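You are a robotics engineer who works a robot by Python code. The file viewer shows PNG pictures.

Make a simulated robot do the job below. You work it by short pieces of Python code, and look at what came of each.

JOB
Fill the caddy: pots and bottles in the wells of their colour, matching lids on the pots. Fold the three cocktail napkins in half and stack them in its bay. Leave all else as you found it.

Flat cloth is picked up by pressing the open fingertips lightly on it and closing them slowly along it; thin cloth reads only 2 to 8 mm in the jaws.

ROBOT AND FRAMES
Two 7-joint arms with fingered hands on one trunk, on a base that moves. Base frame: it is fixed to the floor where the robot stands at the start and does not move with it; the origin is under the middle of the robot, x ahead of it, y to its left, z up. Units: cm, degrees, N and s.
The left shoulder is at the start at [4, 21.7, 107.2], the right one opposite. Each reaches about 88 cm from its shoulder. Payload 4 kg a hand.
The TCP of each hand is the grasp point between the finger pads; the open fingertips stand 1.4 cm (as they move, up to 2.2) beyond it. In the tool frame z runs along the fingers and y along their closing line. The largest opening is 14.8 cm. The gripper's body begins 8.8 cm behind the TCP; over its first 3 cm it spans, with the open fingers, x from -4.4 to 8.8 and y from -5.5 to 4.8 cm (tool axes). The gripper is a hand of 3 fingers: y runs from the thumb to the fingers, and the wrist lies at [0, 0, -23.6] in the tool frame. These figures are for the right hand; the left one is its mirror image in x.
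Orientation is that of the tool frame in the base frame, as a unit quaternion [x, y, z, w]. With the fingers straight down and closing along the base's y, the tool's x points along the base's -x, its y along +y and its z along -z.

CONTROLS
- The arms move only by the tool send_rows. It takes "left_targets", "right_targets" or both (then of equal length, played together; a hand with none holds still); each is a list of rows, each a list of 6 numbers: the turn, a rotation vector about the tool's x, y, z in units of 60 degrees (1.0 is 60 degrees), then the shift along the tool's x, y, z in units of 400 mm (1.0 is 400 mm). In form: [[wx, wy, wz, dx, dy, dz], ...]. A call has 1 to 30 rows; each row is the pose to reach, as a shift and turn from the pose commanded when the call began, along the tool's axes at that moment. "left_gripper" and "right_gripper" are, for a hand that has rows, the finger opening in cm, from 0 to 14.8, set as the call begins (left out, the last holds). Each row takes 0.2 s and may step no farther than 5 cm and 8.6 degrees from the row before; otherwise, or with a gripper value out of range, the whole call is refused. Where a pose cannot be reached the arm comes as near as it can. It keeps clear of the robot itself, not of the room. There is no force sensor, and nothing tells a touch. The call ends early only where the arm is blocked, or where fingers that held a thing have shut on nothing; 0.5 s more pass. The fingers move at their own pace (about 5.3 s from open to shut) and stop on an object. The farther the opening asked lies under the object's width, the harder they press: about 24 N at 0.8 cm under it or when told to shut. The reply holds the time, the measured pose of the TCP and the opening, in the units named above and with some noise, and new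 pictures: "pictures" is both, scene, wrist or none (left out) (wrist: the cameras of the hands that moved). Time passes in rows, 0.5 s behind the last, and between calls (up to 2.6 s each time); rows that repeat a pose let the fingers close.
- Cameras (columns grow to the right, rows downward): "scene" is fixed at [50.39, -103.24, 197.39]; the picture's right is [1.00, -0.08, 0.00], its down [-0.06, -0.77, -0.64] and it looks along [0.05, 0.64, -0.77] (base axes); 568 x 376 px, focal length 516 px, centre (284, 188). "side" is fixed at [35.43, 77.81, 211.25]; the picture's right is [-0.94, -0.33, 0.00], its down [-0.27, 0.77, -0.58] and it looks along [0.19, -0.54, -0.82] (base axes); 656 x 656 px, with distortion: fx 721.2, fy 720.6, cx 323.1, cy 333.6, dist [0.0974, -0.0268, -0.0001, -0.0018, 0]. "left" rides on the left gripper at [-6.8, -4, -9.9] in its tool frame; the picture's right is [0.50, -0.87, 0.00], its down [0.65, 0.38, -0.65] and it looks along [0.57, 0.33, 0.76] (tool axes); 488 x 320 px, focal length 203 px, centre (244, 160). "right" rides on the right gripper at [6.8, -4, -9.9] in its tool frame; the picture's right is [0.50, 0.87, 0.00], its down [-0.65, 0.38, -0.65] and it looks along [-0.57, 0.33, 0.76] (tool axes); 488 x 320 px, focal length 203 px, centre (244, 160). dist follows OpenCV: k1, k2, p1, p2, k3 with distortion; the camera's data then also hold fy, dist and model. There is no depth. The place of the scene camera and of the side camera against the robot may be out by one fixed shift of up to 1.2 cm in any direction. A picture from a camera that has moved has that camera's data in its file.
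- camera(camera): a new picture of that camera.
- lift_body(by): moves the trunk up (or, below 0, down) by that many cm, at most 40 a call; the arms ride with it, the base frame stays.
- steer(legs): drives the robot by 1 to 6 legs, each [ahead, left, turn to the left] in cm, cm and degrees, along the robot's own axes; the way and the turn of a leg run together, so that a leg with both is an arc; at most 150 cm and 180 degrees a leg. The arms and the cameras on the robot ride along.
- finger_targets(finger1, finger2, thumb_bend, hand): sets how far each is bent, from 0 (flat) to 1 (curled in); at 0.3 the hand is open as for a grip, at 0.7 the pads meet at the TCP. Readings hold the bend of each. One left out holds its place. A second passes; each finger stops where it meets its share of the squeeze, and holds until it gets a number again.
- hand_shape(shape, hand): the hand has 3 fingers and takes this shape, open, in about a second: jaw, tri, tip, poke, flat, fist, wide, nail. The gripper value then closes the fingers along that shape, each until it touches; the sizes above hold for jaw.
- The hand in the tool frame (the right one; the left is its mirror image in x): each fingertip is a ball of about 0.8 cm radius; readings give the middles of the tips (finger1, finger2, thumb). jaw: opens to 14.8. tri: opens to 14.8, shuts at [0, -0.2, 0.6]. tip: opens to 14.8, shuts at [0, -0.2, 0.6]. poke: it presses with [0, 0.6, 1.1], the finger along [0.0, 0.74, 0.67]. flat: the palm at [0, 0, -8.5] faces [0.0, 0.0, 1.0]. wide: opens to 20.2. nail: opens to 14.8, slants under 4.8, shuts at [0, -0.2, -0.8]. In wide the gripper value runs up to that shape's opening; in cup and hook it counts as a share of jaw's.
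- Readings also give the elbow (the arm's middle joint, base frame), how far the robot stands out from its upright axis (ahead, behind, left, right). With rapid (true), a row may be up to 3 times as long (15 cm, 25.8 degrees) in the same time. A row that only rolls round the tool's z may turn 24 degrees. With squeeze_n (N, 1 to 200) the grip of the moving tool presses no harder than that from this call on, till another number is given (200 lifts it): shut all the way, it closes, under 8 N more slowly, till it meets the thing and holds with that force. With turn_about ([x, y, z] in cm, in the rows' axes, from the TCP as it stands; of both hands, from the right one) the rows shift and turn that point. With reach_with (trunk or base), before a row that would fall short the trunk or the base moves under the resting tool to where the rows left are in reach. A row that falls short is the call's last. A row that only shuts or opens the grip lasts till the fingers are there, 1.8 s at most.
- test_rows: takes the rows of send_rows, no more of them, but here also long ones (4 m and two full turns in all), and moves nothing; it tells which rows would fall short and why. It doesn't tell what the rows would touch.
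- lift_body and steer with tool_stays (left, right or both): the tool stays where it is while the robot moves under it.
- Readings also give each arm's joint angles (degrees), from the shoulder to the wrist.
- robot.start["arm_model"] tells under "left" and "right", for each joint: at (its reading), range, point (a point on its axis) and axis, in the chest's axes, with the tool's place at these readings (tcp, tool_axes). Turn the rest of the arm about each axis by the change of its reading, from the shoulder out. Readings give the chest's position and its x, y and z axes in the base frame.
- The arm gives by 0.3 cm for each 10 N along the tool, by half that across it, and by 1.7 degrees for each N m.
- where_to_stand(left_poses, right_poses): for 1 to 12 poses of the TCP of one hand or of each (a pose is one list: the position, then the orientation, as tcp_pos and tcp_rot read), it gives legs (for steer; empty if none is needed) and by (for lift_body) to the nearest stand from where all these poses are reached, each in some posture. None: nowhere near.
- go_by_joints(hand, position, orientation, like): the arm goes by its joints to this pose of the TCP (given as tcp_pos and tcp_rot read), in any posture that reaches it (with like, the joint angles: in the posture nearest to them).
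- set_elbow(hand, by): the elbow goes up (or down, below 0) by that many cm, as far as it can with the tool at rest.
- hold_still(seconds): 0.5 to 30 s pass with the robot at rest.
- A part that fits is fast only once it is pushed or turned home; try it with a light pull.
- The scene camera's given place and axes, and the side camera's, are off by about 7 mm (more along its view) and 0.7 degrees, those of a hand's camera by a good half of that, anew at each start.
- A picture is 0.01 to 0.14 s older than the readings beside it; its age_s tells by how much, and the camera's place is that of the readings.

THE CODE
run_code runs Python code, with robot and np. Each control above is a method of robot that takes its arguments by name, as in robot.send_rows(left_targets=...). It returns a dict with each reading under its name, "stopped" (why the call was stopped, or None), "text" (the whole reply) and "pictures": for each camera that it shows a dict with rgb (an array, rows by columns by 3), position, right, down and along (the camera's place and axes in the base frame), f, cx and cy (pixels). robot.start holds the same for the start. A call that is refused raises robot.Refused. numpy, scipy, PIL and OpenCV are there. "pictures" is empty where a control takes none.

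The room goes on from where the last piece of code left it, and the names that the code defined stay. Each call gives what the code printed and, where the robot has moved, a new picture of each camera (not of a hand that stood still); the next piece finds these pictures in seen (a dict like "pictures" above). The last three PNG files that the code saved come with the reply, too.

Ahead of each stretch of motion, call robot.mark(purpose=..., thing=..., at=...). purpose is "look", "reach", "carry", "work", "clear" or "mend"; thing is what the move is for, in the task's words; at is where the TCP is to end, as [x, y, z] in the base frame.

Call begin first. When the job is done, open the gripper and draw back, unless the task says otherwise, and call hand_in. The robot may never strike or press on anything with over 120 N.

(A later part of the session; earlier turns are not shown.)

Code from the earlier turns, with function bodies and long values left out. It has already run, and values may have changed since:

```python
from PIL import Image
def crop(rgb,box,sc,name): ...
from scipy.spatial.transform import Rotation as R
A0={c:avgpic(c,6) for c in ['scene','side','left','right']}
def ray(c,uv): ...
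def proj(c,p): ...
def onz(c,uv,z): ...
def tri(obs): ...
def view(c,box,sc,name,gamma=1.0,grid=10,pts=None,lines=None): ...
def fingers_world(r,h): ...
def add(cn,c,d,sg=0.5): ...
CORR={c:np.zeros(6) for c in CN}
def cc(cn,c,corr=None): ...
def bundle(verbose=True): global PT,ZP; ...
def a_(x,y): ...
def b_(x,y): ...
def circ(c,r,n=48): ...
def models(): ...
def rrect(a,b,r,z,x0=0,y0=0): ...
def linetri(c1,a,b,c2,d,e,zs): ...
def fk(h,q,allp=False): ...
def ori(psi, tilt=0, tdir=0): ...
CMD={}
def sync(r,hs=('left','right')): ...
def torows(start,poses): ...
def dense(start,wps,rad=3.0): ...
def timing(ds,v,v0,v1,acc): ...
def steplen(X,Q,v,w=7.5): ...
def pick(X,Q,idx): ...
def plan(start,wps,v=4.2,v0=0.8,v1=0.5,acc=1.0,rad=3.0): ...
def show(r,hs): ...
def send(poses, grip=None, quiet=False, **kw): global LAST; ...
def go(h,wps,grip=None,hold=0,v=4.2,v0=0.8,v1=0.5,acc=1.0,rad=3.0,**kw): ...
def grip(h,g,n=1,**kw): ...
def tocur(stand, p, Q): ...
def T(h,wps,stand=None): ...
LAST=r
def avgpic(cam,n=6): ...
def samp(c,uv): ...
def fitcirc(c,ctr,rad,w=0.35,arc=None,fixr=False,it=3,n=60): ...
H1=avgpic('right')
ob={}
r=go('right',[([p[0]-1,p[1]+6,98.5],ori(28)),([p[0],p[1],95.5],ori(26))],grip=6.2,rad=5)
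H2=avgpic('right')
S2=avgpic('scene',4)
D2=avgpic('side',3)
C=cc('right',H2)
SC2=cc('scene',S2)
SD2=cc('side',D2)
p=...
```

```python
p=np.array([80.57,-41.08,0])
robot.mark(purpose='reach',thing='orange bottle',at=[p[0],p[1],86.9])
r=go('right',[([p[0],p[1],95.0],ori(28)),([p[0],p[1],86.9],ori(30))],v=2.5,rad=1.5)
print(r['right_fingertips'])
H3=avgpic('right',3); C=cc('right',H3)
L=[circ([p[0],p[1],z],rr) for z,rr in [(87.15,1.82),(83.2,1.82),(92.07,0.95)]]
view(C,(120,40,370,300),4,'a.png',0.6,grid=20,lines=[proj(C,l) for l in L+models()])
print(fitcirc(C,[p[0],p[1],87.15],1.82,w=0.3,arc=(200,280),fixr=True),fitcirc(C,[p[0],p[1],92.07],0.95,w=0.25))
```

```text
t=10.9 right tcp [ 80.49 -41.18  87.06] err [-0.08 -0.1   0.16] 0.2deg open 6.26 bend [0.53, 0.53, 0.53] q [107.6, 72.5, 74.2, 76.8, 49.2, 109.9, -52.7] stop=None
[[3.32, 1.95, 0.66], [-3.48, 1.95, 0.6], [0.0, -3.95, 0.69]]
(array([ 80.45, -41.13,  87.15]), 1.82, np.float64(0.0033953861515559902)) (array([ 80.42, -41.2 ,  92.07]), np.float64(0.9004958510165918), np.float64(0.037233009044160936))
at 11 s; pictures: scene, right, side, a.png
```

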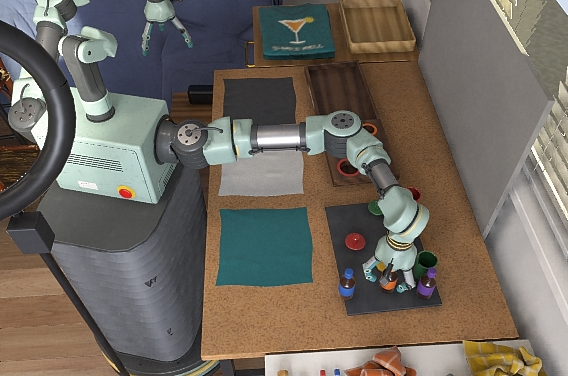

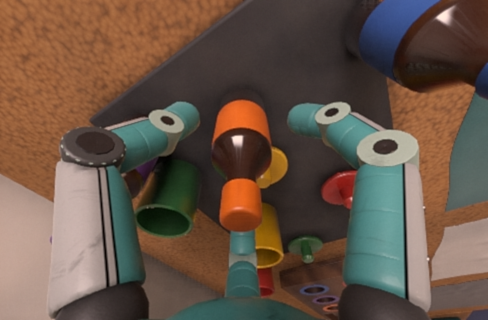

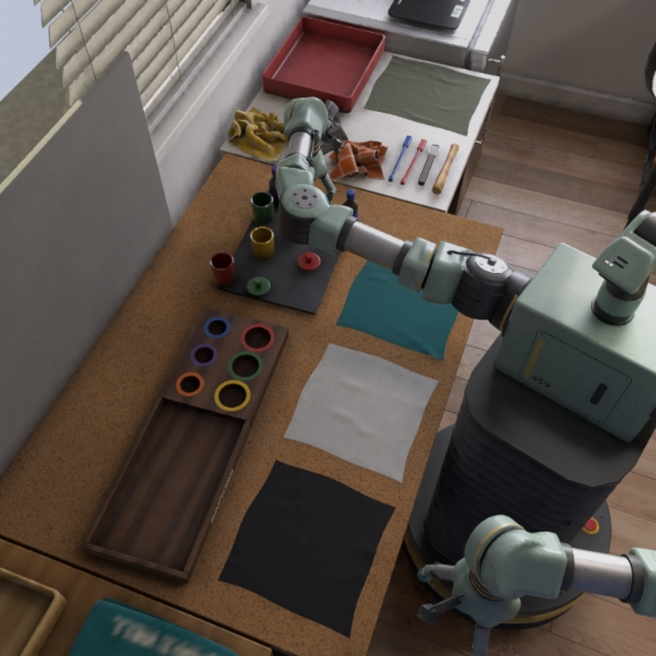

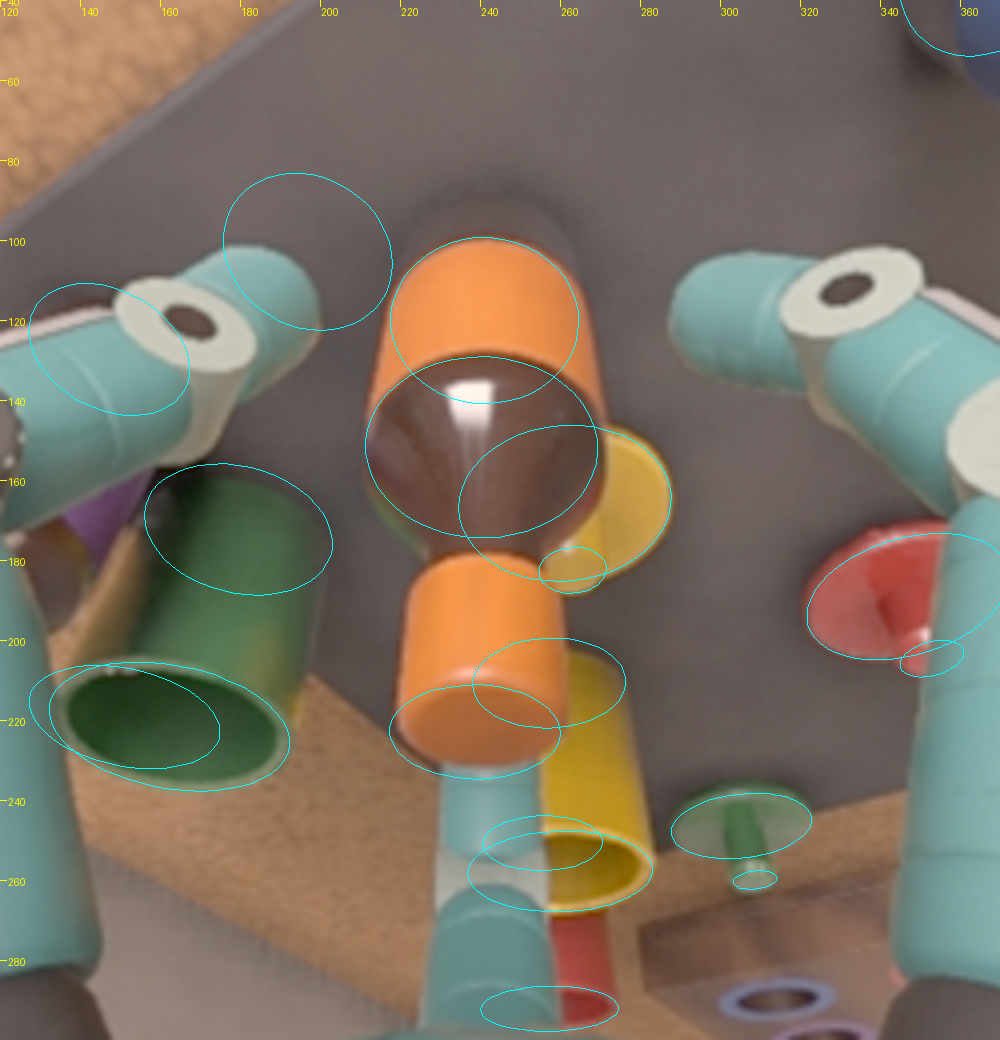

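```python
r=grip('right',0,n=2,squeeze_n=15); print(r['right_fingertips'])
assert 3.0<r['right_opening']<4.0
G0=avgpic('right',2)
w=PT['Wo']
robot.mark(purpose='carry',thing='orange bottle',at=[w[0],w[1],87.0])
r=go('right',[([p[0],p[1],95.5],ori(30)),([w[0],w[1],95.5],ori(32)),([w[0],w[1],91.0],ori(32))],rad=[2.5,3])
print(r['right_fingertips'])
H4=avgpic('right',4); C=cc('right',H4)
def tcp(r=None,h='right'):
    r=r or LAST; return np.array(r[h+'_tcp_pos']),R.from_quat(r[h+'_tcp_rot'])
t,Q=tcp()
L=[circ(t+Q.apply([0,0,dz]),rr) for dz,rr in [(-0.09,1.82),(3.86,1.82),(6.3,1.7),(-5.0,0.92)]]+[circ(PT['W'+k],rr) for k in 'bpo' for rr in (2.0,2.88)]+[circ(PT['W'+k],rr) for k in 'ryg' for rr in (2.8,3.67)]
view(C,(120,0,400,260),4,'a.png',0.6,grid=20,lines=[proj(C,l) for l in L])
S=cc('scene',avgpic('scene',3)); D=cc('side',avgpic('side',3))
view(S,(335,85,410,180),10,'b.png',0.7,lines=[proj(S,l) for l in L])
view(D,(150,320,250,420),9,'c.png',0.6,lines=[proj(D,l) for l in L])
```

```text
t=13.5 right tcp [ 80.49 -41.2   86.98] err [-0.08 -0.12  0.08] 0.2deg open 3.46 bend [0.63, 0.6, 0.61] q [107.5, 72.6, 74.3, 76.8, 49.3, 109.8, -52.6] stop=None
[[1.86, 1.01, 0.51], [-2.35, 1.45, 0.48], [0.03, -2.23, 0.57]]
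t=18.0 right tcp [86.19 13.62 91.1 ] err [-0.12 -0.13  0.1 ] 0.3deg open 3.46 bend [0.63, 0.6, 0.62] q [88.1, 20.0, 70.6, 66.8, 48.2, 137.5, -6.0] stop=None
[[1.77, 1.12, 0.46], [-2.35, 1.45, 0.48], [0.03, -2.23, 0.57]]
at 18 s; pictures: scene, right, side, a.png, b.png, c.png
```

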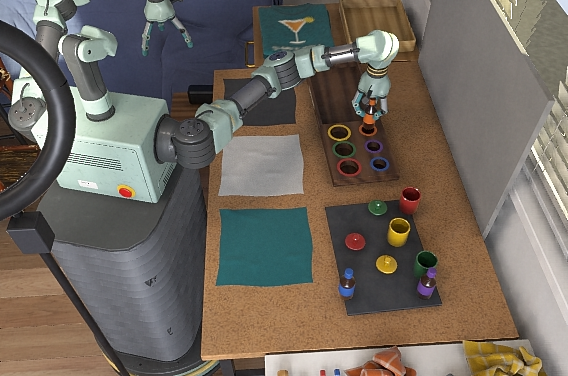

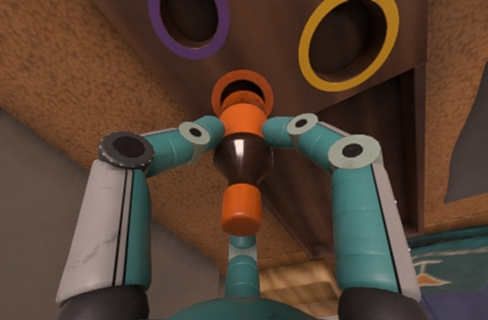

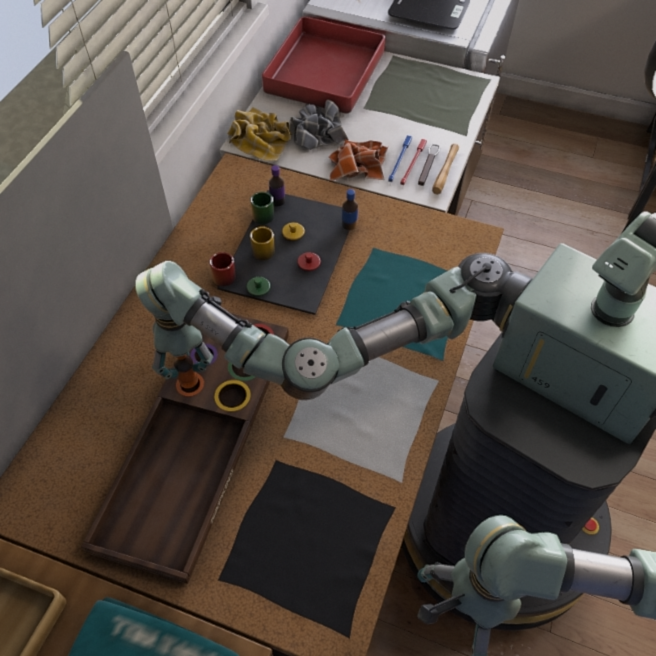

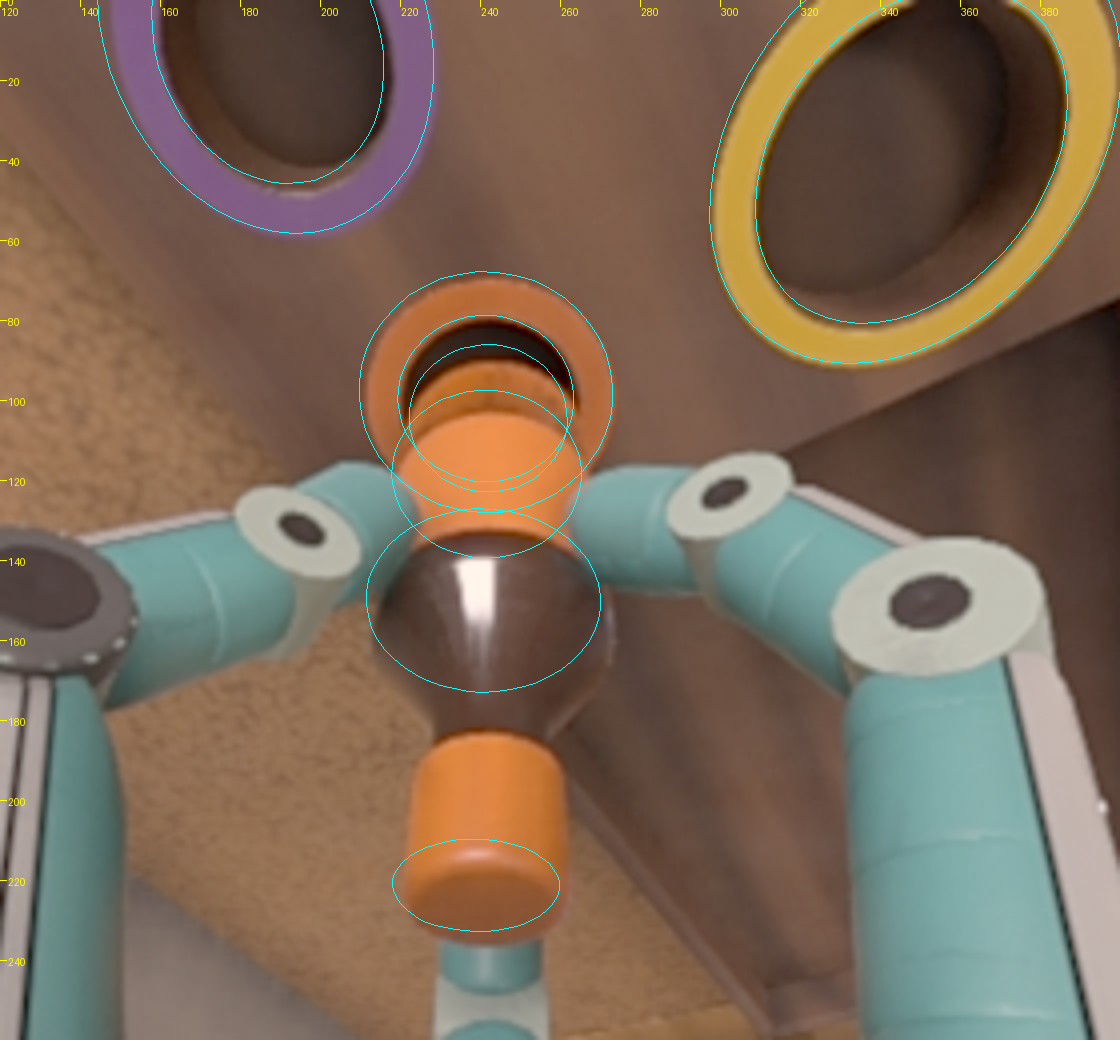

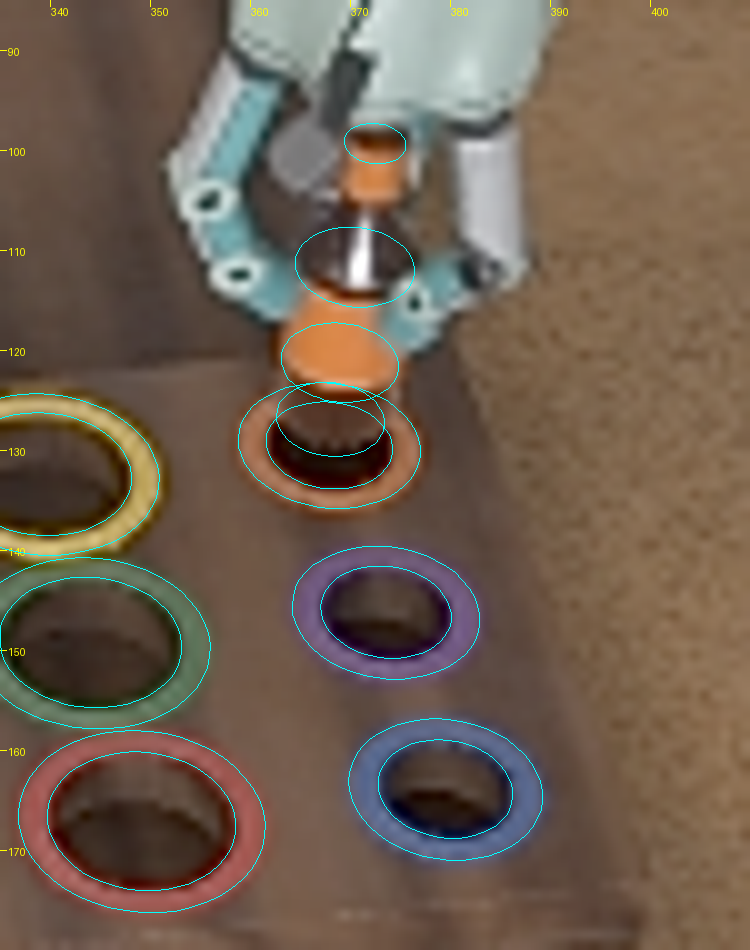

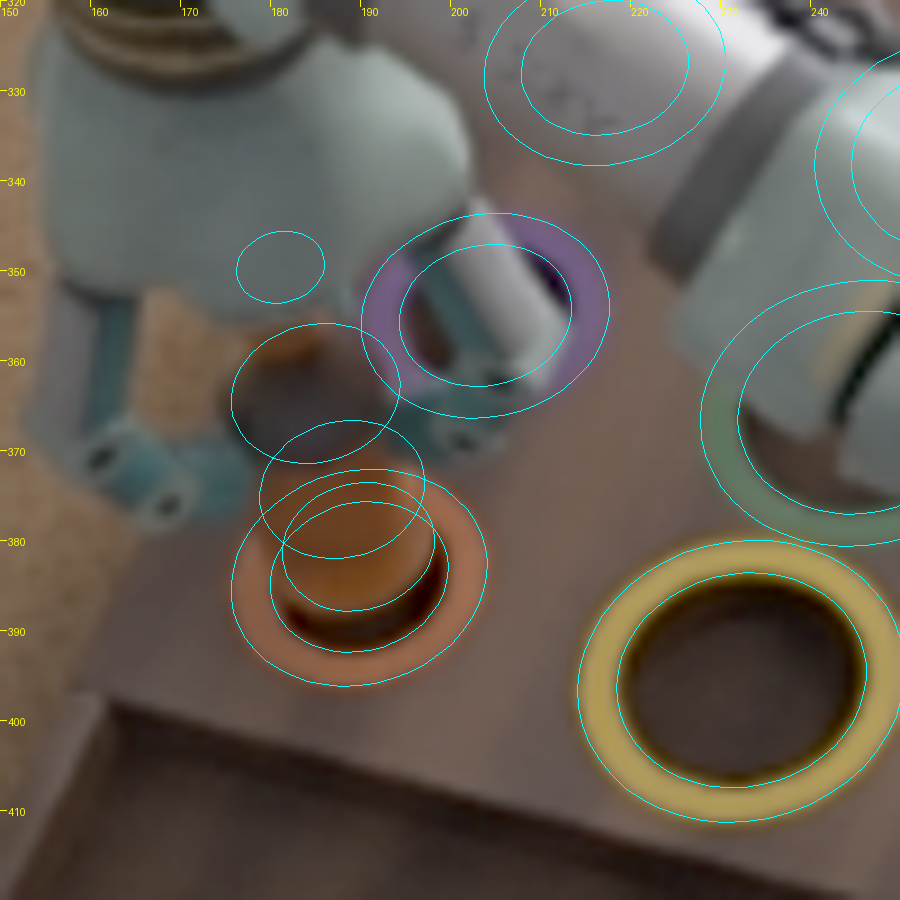

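```python
def circum(F):
    F=np.array(F)[:,:2]; A=2*(F[1:]-F[0]); b=(F[1:]**2).sum(1)-(F[0]**2).sum(); c=np.linalg.solve(A,b); return c,np.linalg.norm(F[0]-c)
c0,rr=circum(LAST['right_fingertips']); print('by fingers',c0,rr,t+Q.apply([*c0,0]))
print('ring',fitcirc(C,PT['Wo'],2.88,w=0.3,arc=(140,345),fixr=True),fitcirc(C,PT['Wo'],2.0,w=0.3,arc=(170,315),fixr=True))
print('purple',fitcirc(C,PT['Wp'],2.88,w=0.3,arc=(-20,140),fixr=True),'yellow',fitcirc(C,PT['Wy'],2.8,w=0.3,arc=(-50,170),fixr=True))
C3=cc('right',H3)
a=fitcirc(C3,[80.47,-41.15,83.2],1.82,w=0.3,arc=(190,290),fixr=True); print('label bottom when standing',a)
b=t+Q.apply([*c0,0])
print('label top',fitcirc(C,b+[0,0,0.17],1.82,w=0.3,arc=(205,280),fixr=True))
print('label bottom',fitcirc(C,b+[0,0,-3.78],1.82,w=0.25,arc=(190,295),fixr=True))
for z in (-6.2,-5.9,-5.6): print('bottom',z,fitcirc(C,b+[0,0,z],1.78,w=0.25,arc=(180,305),fixr=True))
```

```text
by fingers [-0.38  0.11] 2.3781992904381815 [86.46 13.92 91.1 ]
ring (array([86.28, 13.93, 83.58]), 2.88, np.float64(0.020305246135934985)) (array([86.26, 13.85, 83.58]), 2.0, np.float64(0.0047996634410482075))
purple (array([86.54,  6.4 , 83.55]), 2.88, np.float64(0.01049809377427069)) yellow (array([77.1 , 13.52, 83.56]), 2.8, np.float64(0.011674998822820415))
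label bottom when standing (array([ 80.53, -41.02,  83.2 ]), 1.82, np.float64(0.011602149282443186))
label top (array([86.2 , 13.91, 91.27]), 1.82, np.float64(0.005570919939687502))
label bottom (array([86.25, 14.04, 87.32]), 1.82, np.float64(0.017555012223384292))
bottom -6.2 (array([86.23, 14.03, 84.9 ]), 1.78, np.float64(0.02447672882926588))
bottom -5.9 (array([86.17, 13.92, 85.2 ]), 1.78, np.float64(0.02071543881928406))
bottom -5.6 (array([86.12, 13.82, 85.5 ]), 1.78, np.float64(0.01682337399739553))
at 18 s; pictures: none, as the robot has not moved
```

```python
for z in (80.4,80.7,81.0,81.3,81.6):
    print(z,fitcirc(C,[77.1,13.52,z],2.8,w=0.5,arc=(50,170),fixr=True),fitcirc(C,[86.54,6.4,z],2.0,w=0.5,arc=(-10,90),fixr=True))
```

```text
80.4 (array([77.61, 14.25, 80.4 ]), 2.8, np.float64(0.08974776372755966)) (array([86.86,  6.72, 80.4 ]), 2.0, np.float64(0.05719582116580557))
80.7 (array([77.52, 14.11, 80.7 ]), 2.8, np.float64(0.0991873386107871)) (array([86.77,  6.69, 80.7 ]), 2.0, np.float64(0.053595343225694037))
81.0 (array([77.83, 14.07, 81.  ]), 2.8, np.float64(0.0967101206612464)) (array([86.67,  6.67, 81.  ]), 2.0, np.float64(0.04834853325304045))
81.3 (array([77.92, 13.91, 81.3 ]), 2.8, np.float64(0.08896305728147724)) (array([86.58,  6.64, 81.3 ]), 2.0, np.float64(0.04429303644516902))
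81.6 (array([77.8 , 13.84, 81.6 ]), 2.8, np.float64(0.09586604918431574)) (array([86.49,  6.62, 81.6 ]), 2.0, np.float64(0.04266355180000336))
at 18 s; pictures: none, as the robot has not moved
```

```python
C1=cc('right',H1)
a=fitcirc(C1,PT['Wr'],2.8,w=0.3)[0]; b2=fitcirc(C1,PT['Wb'],2.0,w=0.3)[0]; g2=fitcirc(C1,PT['Wg'],2.8,w=0.3)[0]; p2=fitcirc(C1,PT['Wp'],2.0,w=0.3)[0]
L=[]
for z in (80.5,81.0,81.5): L+=[circ([q[0],q[1],z],rr)[::1][5:14] for q,rr in [(a,2.8),(g2,2.8),(b2,2.0),(p2,2.0)]]
view(C1,(110,30,240,145),9,'a.png',0.45,lines=[proj(C1,l) for l in L])
L=[circ([77.1,13.52,z],2.8)[8:16] for z in (80.5,81.0,81.5)]+[circ([86.54,6.4,z],2.0)[3:10] for z in (80.5,81.0,81.5)]
view(C,(140,0,400,100),5,'b.png',0.45,lines=[proj(C,l) for l in L])
```

```text
at 18 s; pictures: a.png, b.png
```

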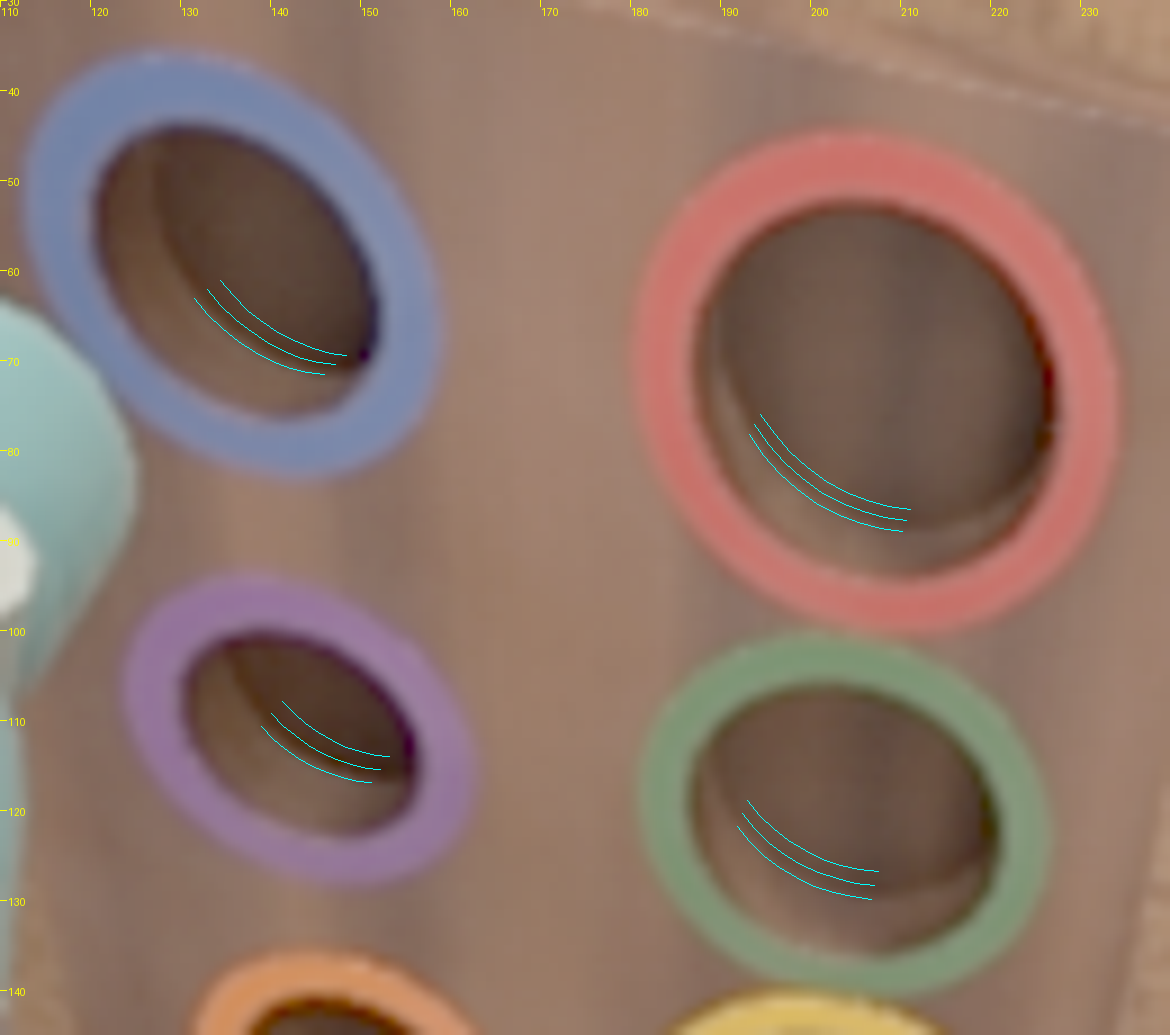

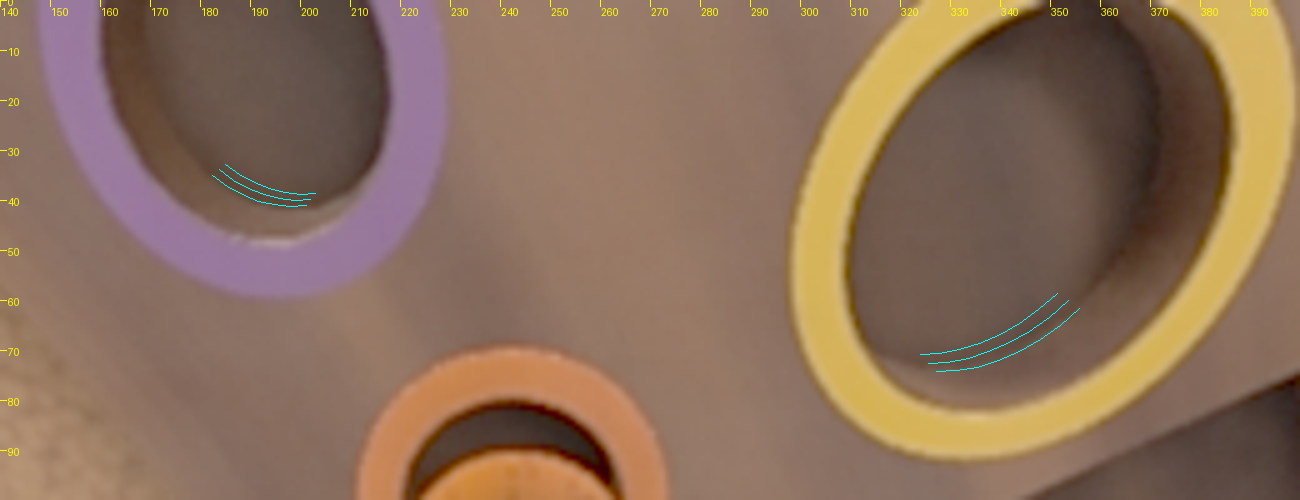

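```python
c=CMD['right'][0]+[0.04,-0.04,0]
r=go('right',[([c[0],c[1],87.15],ori(32))],v=0.9,v0=0.5,v1=0.3,acc=0.3)
print(r['right_fingertips'])
```

```text
t=19.6 right tcp [86.25 13.54 87.37] err [-0.1  -0.17  0.22] 0.3deg open 3.4 bend [0.63, 0.6, 0.62] q [82.7, 19.8, 71.2, 68.1, 54.1, 136.1, -4.7] stop=None
[[1.84, 1.15, 0.47], [-2.35, 1.45, 0.48], [-0.06, -2.13, 0.54]]
at 20 s; pictures: scene, right, side
```

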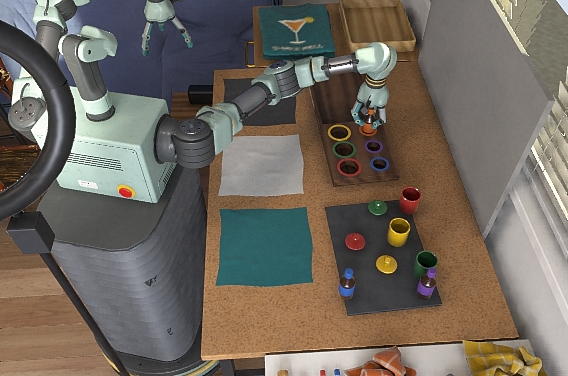

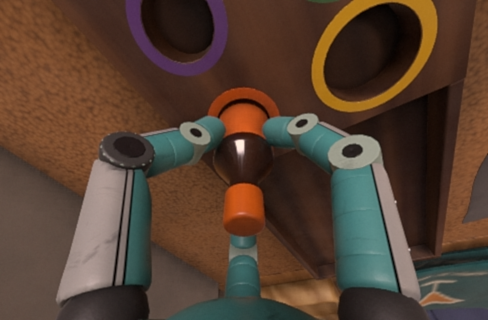

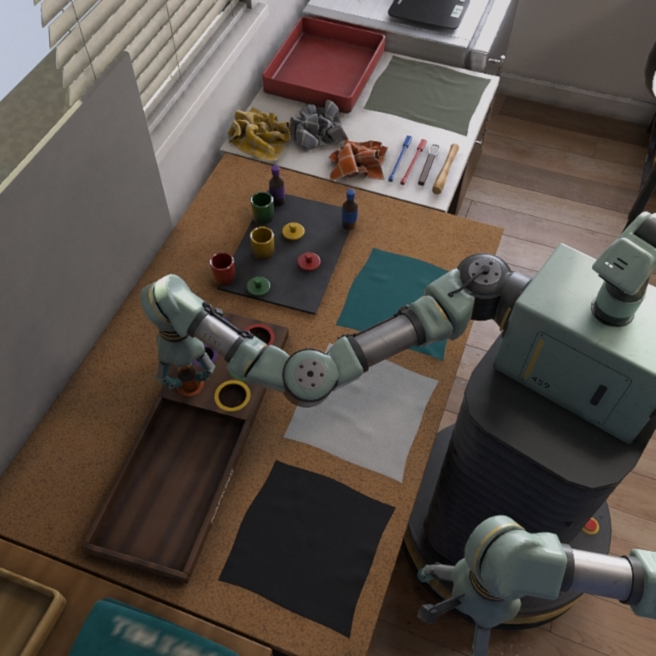

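```python
c=CMD['right'][0]
robot.mark(purpose='clear',thing='orange bottle',at=[c[0],c[1],96])
r=grip('right',6.0,n=1)
p=PT['Cp']
robot.mark(purpose='reach',thing='purple bottle',at=[p[0],p[1],86.9])
r=go('right',[([c[0],c[1],97],ori(32)),([p[0],p[1]+2,96.5],ori(-10)),([p[0],p[1],95.0],ori(-10))],rad=[2.2,2])
H5=avgpic('right',3); C=cc('right',H5)
view(C,(120,20,400,260),4,'a.png',0.6,grid=20,lines=[proj(C,l) for l in models()+[circ([p[0],p[1],87.15],1.82)]])
print(fitcirc(C,p,0.92,w=0.25),fitcirc(C,[p[0],p[1],87.15],1.82,w=0.3,arc=(140,260),fixr=True))
```

```text
t=20.8 right tcp [86.26 13.54 87.26] err [-0.09 -0.17  0.11] 0.3deg open 6.1 bend [0.54, 0.53, 0.54] q [82.5, 19.9, 71.2, 68.1, 54.4, 136.1, -4.6] stop=None
t=25.5 right tcp [ 89.29 -43.74  95.1 ] err [-0.05 -0.19  0.1 ] 0.4deg open 6.13 bend [0.54, 0.54, 0.53] q [87.0, 100.3, 21.3, 24.2, 98.2, 150.2, 2.3] stop=None
(array([ 89.48, -43.42,  92.08]), np.float64(0.9242516435919358), np.float64(0.016847359157063257)) (array([ 89.5 , -43.46,  87.15]), 1.82, np.float64(0.02007563798515488))
at 26 s; pictures: scene, right, side, a.png
```

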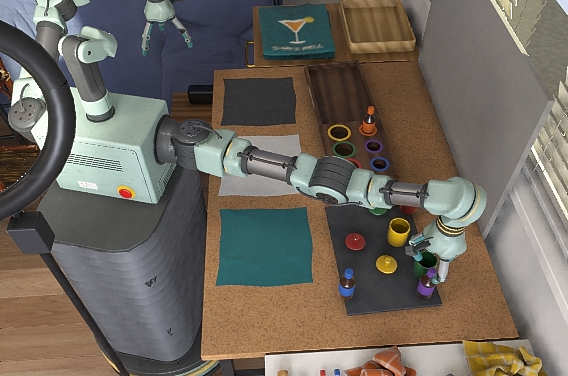

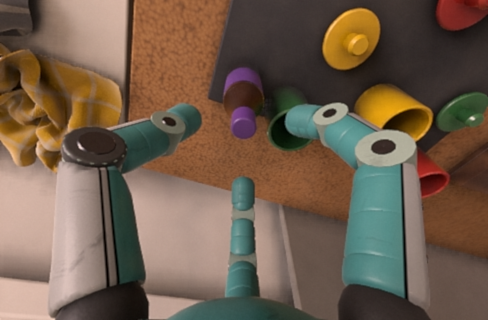

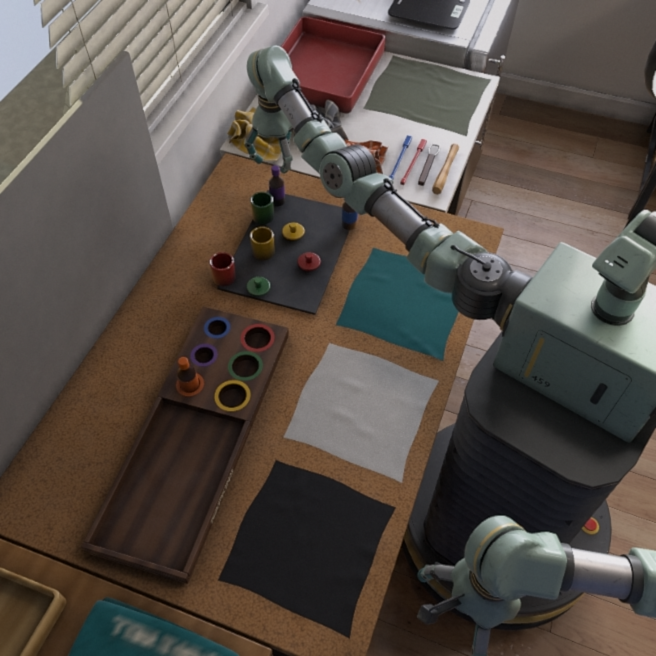

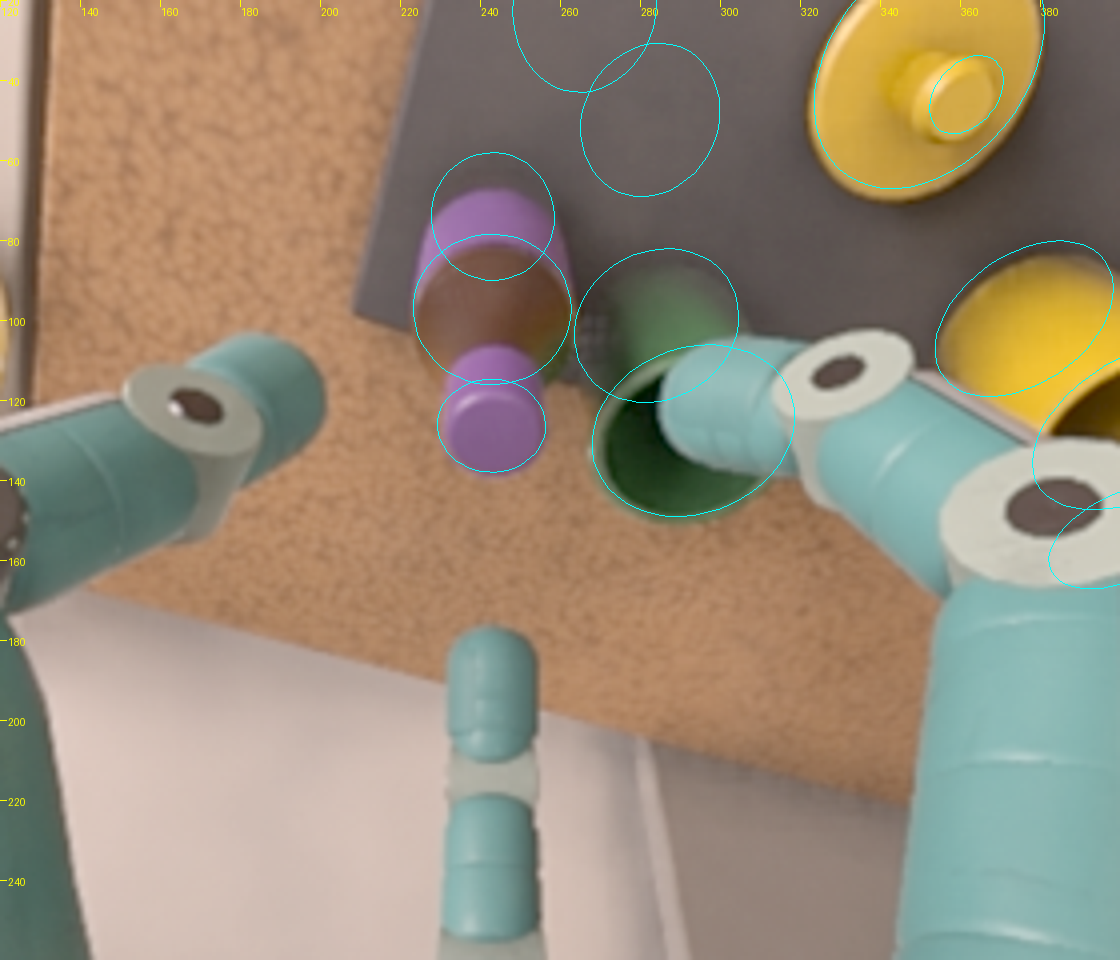

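```python
BIAS={'right':np.array([-0.08,-0.14,0.1]),'left':np.zeros(3)}
CMD['right']=(CMD['right'][0]+BIAS['right'],CMD['right'][1])   # book-keeping only: the commanded pose as the readings give it
def held_offset(kind):
    t,Q=tcp(); c0,rr=circum(LAST['right_fingertips']); return c0,t+Q.apply([*c0,0])
def check_well(k,dzs,rads,names=('a.png','b.png')):
    global C,HH
    HH=avgpic('right',3); C=cc('right',HH); t,Q=tcp(); c0,b=held_offset(k); w=PT['W'+k]
    ro,ri=(3.67,2.8) if k in 'ryg' else (2.88,2.0)
    print('tcp',t,'fingers centre',c0,b)
    print('ring',fitcirc(C,w,ro,w=0.3,arc=(160,325),fixr=True),fitcirc(C,w,ri,w=0.25,arc=(185,300),fixr=True))
    L=[circ(w,ro),circ(w,ri)]
    for dz,rr in zip(dzs,rads):
        a=fitcirc(C,b+[0,0,dz],rr,w=0.25,arc=(195,290),fixr=True); print('held',dz,a); L.append(circ(a[0],rr))
    view(C,(150,20,340,250),4,names[0],0.6,grid=20,lines=[proj(C,l) for l in L])
    S=cc('scene',avgpic('scene',2)); D=cc('side',avgpic('side',2)); im=Image.new('RGB',(1300,650))
    for i,cam in enumerate((S,D)):
        u,v=proj(cam,w+[0,0,3]).astype(int); hw,sc=((27,12) if i==0 else (36,9))
        view(cam,(u-hw,v-hw,u+hw,v+hw),sc,'/tmp/t.png',0.6,lines=[proj(cam,l) for l in L]); im.paste(Image.open('/tmp/t.png'),(650*i,0))
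    im.save(names[1])
p=np.array([89.42,-43.49,0])
r=go('right',[([p[0],p[1],87.0],ori(-10))],v=2.5)
r=grip('right',0,n=1,squeeze_n=15); print(r['right_fingertips'])
assert 3.0<r['right_opening']<4.0
c0,b=held_offset('p'); w=np.array([86.57,6.36,0]); o=ori(32).apply([*c0,0])
robot.mark(purpose='carry',thing='purple bottle',at=[w[0],w[1],87.2])
r=go('right',[([p[0],p[1],95.3],ori(-10)),([w[0]-o[0],w[1]-o[1],95.3],ori(32)),([w[0]-o[0],w[1]-o[1],90.8],ori(32))],rad=[1.5,3])
check_well('p',[0.15,-3.8,-5.9],[1.82,1.82,1.78])
```

```text
t=27.1 right tcp [ 89.44 -43.49  87.03] err [0.02 0.   0.03] 0.4deg open 6.13 bend [0.54, 0.54, 0.53] q [136.1, 87.7, 37.8, 34.8, 55.1, 116.8, 10.2] stop=None
t=29.3 right tcp [ 89.43 -43.52  86.96] err [ 0.01 -0.03 -0.04] 0.4deg open 3.27 bend [0.62, 0.61, 0.61] q [136.1, 87.7, 37.8, 34.8, 55.1, 116.8, 10.3] stop=None
[[2.02, 1.19, 0.58], [-2.18, 1.37, 0.61], [-0.02, -2.3, 0.6]]
t=33.7 right tcp [86.53  6.25 90.85] err [0.01 0.05 0.05] 0.1deg open 3.21 bend [0.62, 0.61, 0.62] q [94.6, 21.8, 80.3, 75.6, 45.6, 122.6, -9.7] stop=None
tcp [86.53  6.25 90.85] fingers centre [-0.15  0.09] [86.61  6.41 90.85]
ring (array([86.59,  6.43, 83.55]), 2.88, np.float64(0.017656166051295274)) (array([86.54,  6.35, 83.55]), 2.0, np.float64(0.004525761357635827))
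held 0.15 (array([86.41,  6.33, 91.  ]), 1.82, np.float64(0.006723644622551483))
held -3.8 (array([86.47,  6.48, 87.05]), 1.82, np.float64(0.010425387702114208))
held -5.9 (array([86.4 ,  6.38, 84.95]), 1.78, np.float64(0.013728145103924394))
at 34 s; pictures: scene, right, side, a.png, t.png, b.png
```

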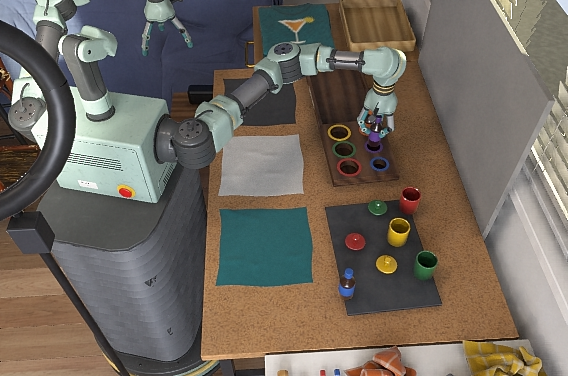

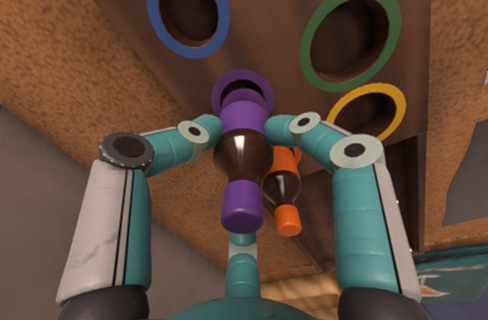

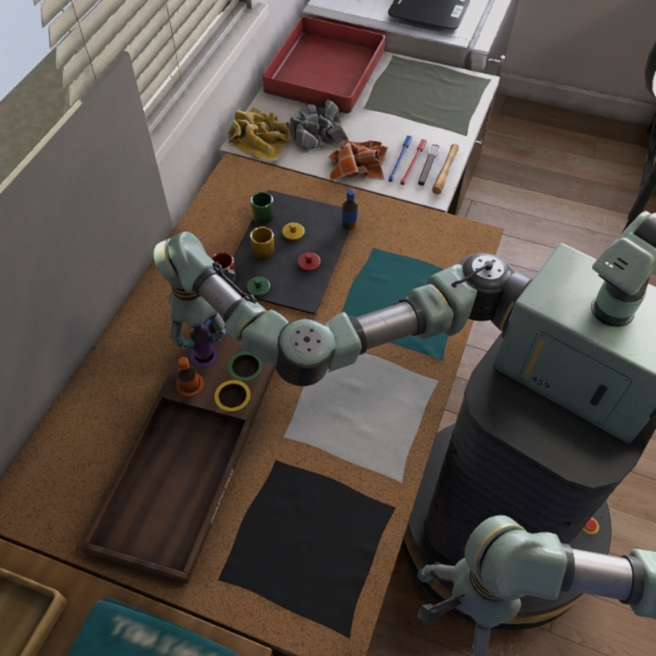

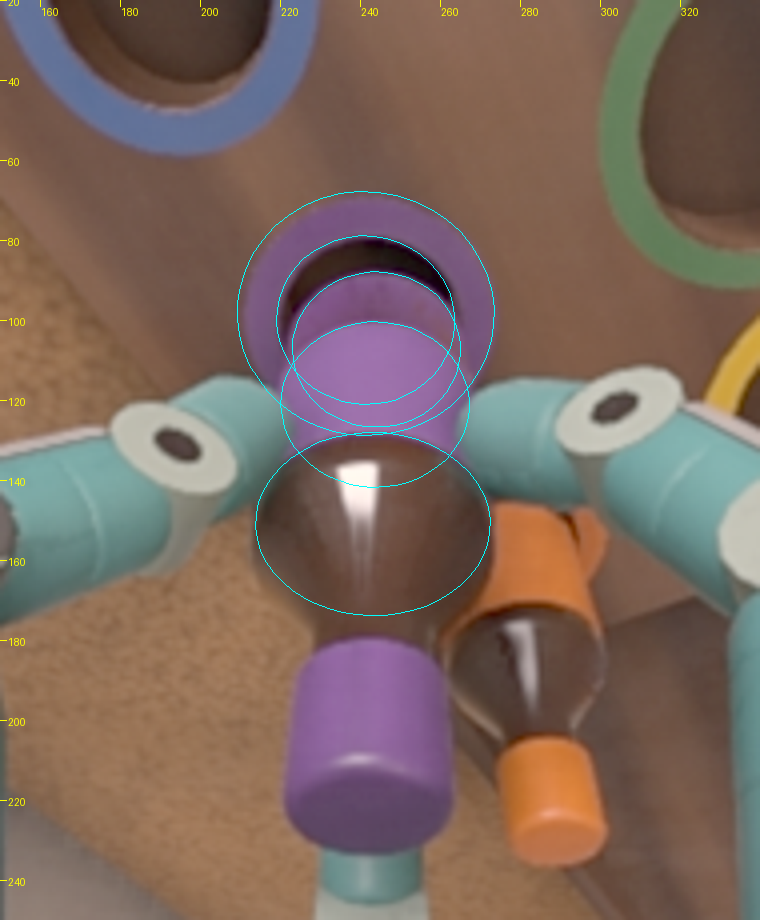

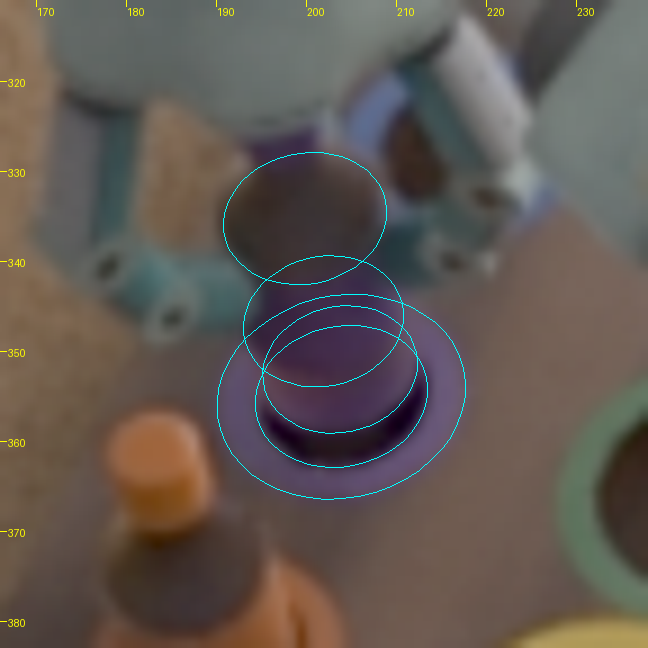

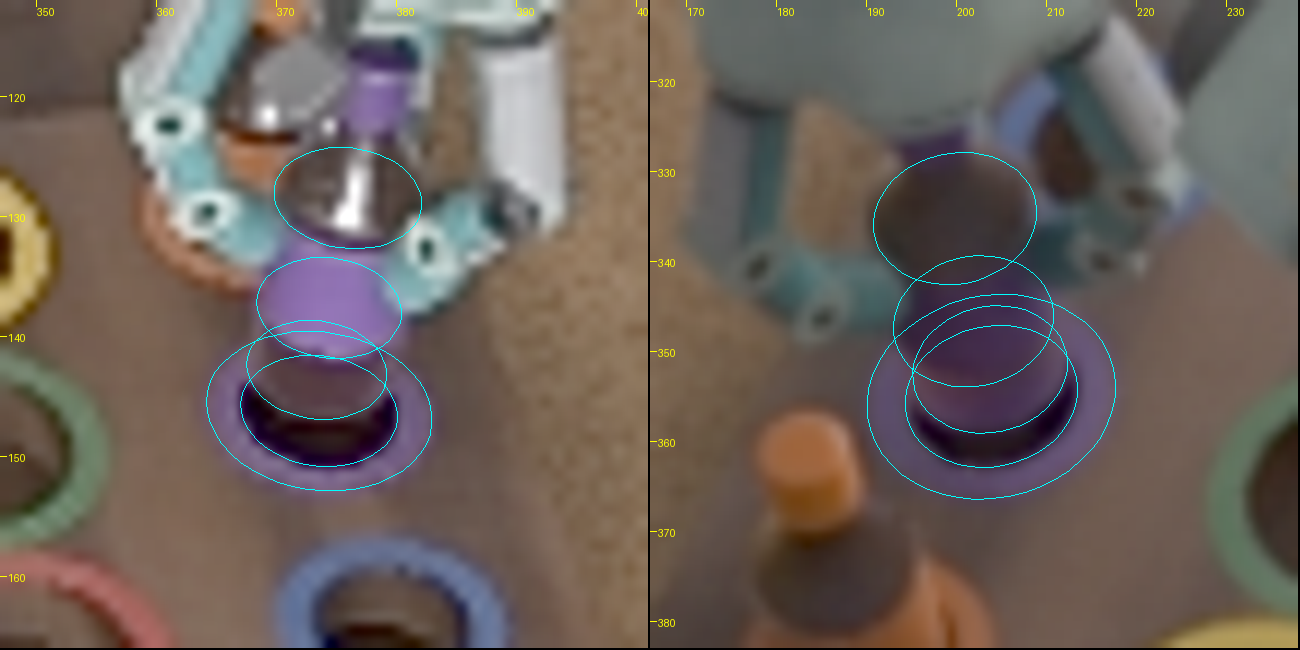

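```python
c=CMD['right'][0]+[0.11,-0.02,0]
r=go('right',[([c[0],c[1],90.0],ori(32)),([c[0],c[1],87.2],ori(32))],v=0.9,v0=0.5,v1=0.3,acc=0.3,rad=0.3)
assert r['right_tcp_pos'][2]<87.6 and not r['stopped']
robot.mark(purpose='clear',thing='purple bottle',at=[c[0],c[1],96])
r=grip('right',6.0,n=1)
p=PT['Cb']
robot.mark(purpose='reach',thing='blue bottle',at=[p[0],p[1],87.0])
r=go('right',[([c[0],c[1],97],ori(32)),([p[0]+0.6,p[1]+2,96.5],ori(32)),([p[0],p[1],95.0],ori(32))],rad=[2.2,2])
H6=avgpic('right',3); C=cc('right',H6)
view(C,(120,20,400,260),4,'a.png',0.6,grid=20,lines=[proj(C,l) for l in models()+[circ([p[0],p[1],87.15],1.82)]])
print(p,fitcirc(C,p,0.92,w=0.25),fitcirc(C,[p[0],p[1],87.15],1.82,w=0.3,arc=(180,300),fixr=True))
```

```text
t=35.1 right tcp [86.64  6.16 87.34] err [ 0.01 -0.02  0.14] 0.1deg open 3.21 bend [0.62, 0.61, 0.62] q [89.8, 21.8, 82.0, 76.6, 50.8, 121.0, -9.0] stop=None
t=36.3 right tcp [86.61  6.2  87.25] err [-0.02  0.02  0.05] 0.1deg open 5.89 bend [0.54, 0.54, 0.54] q [89.7, 21.8, 82.0, 76.6, 50.9, 121.0, -9.0] stop=None
t=40.4 right tcp [ 69.85 -41.85  95.07] err [-0.03  0.05  0.07] 0.2deg open 5.94 bend [0.54, 0.54, 0.54] q [143.3, 61.7, 44.7, 96.9, 37.3, 100.4, -67.3] stop=None
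[ 69.88 -41.9   92.13] (array([ 69.83, -41.94,  92.13]), np.float64(0.8811668039587504), np.float64(0.022719969640866144)) (array([ 69.9 , -41.97,  87.15]), 1.82, np.float64(0.01594327592720779))
at 40 s; pictures: scene, right, side, a.png
```

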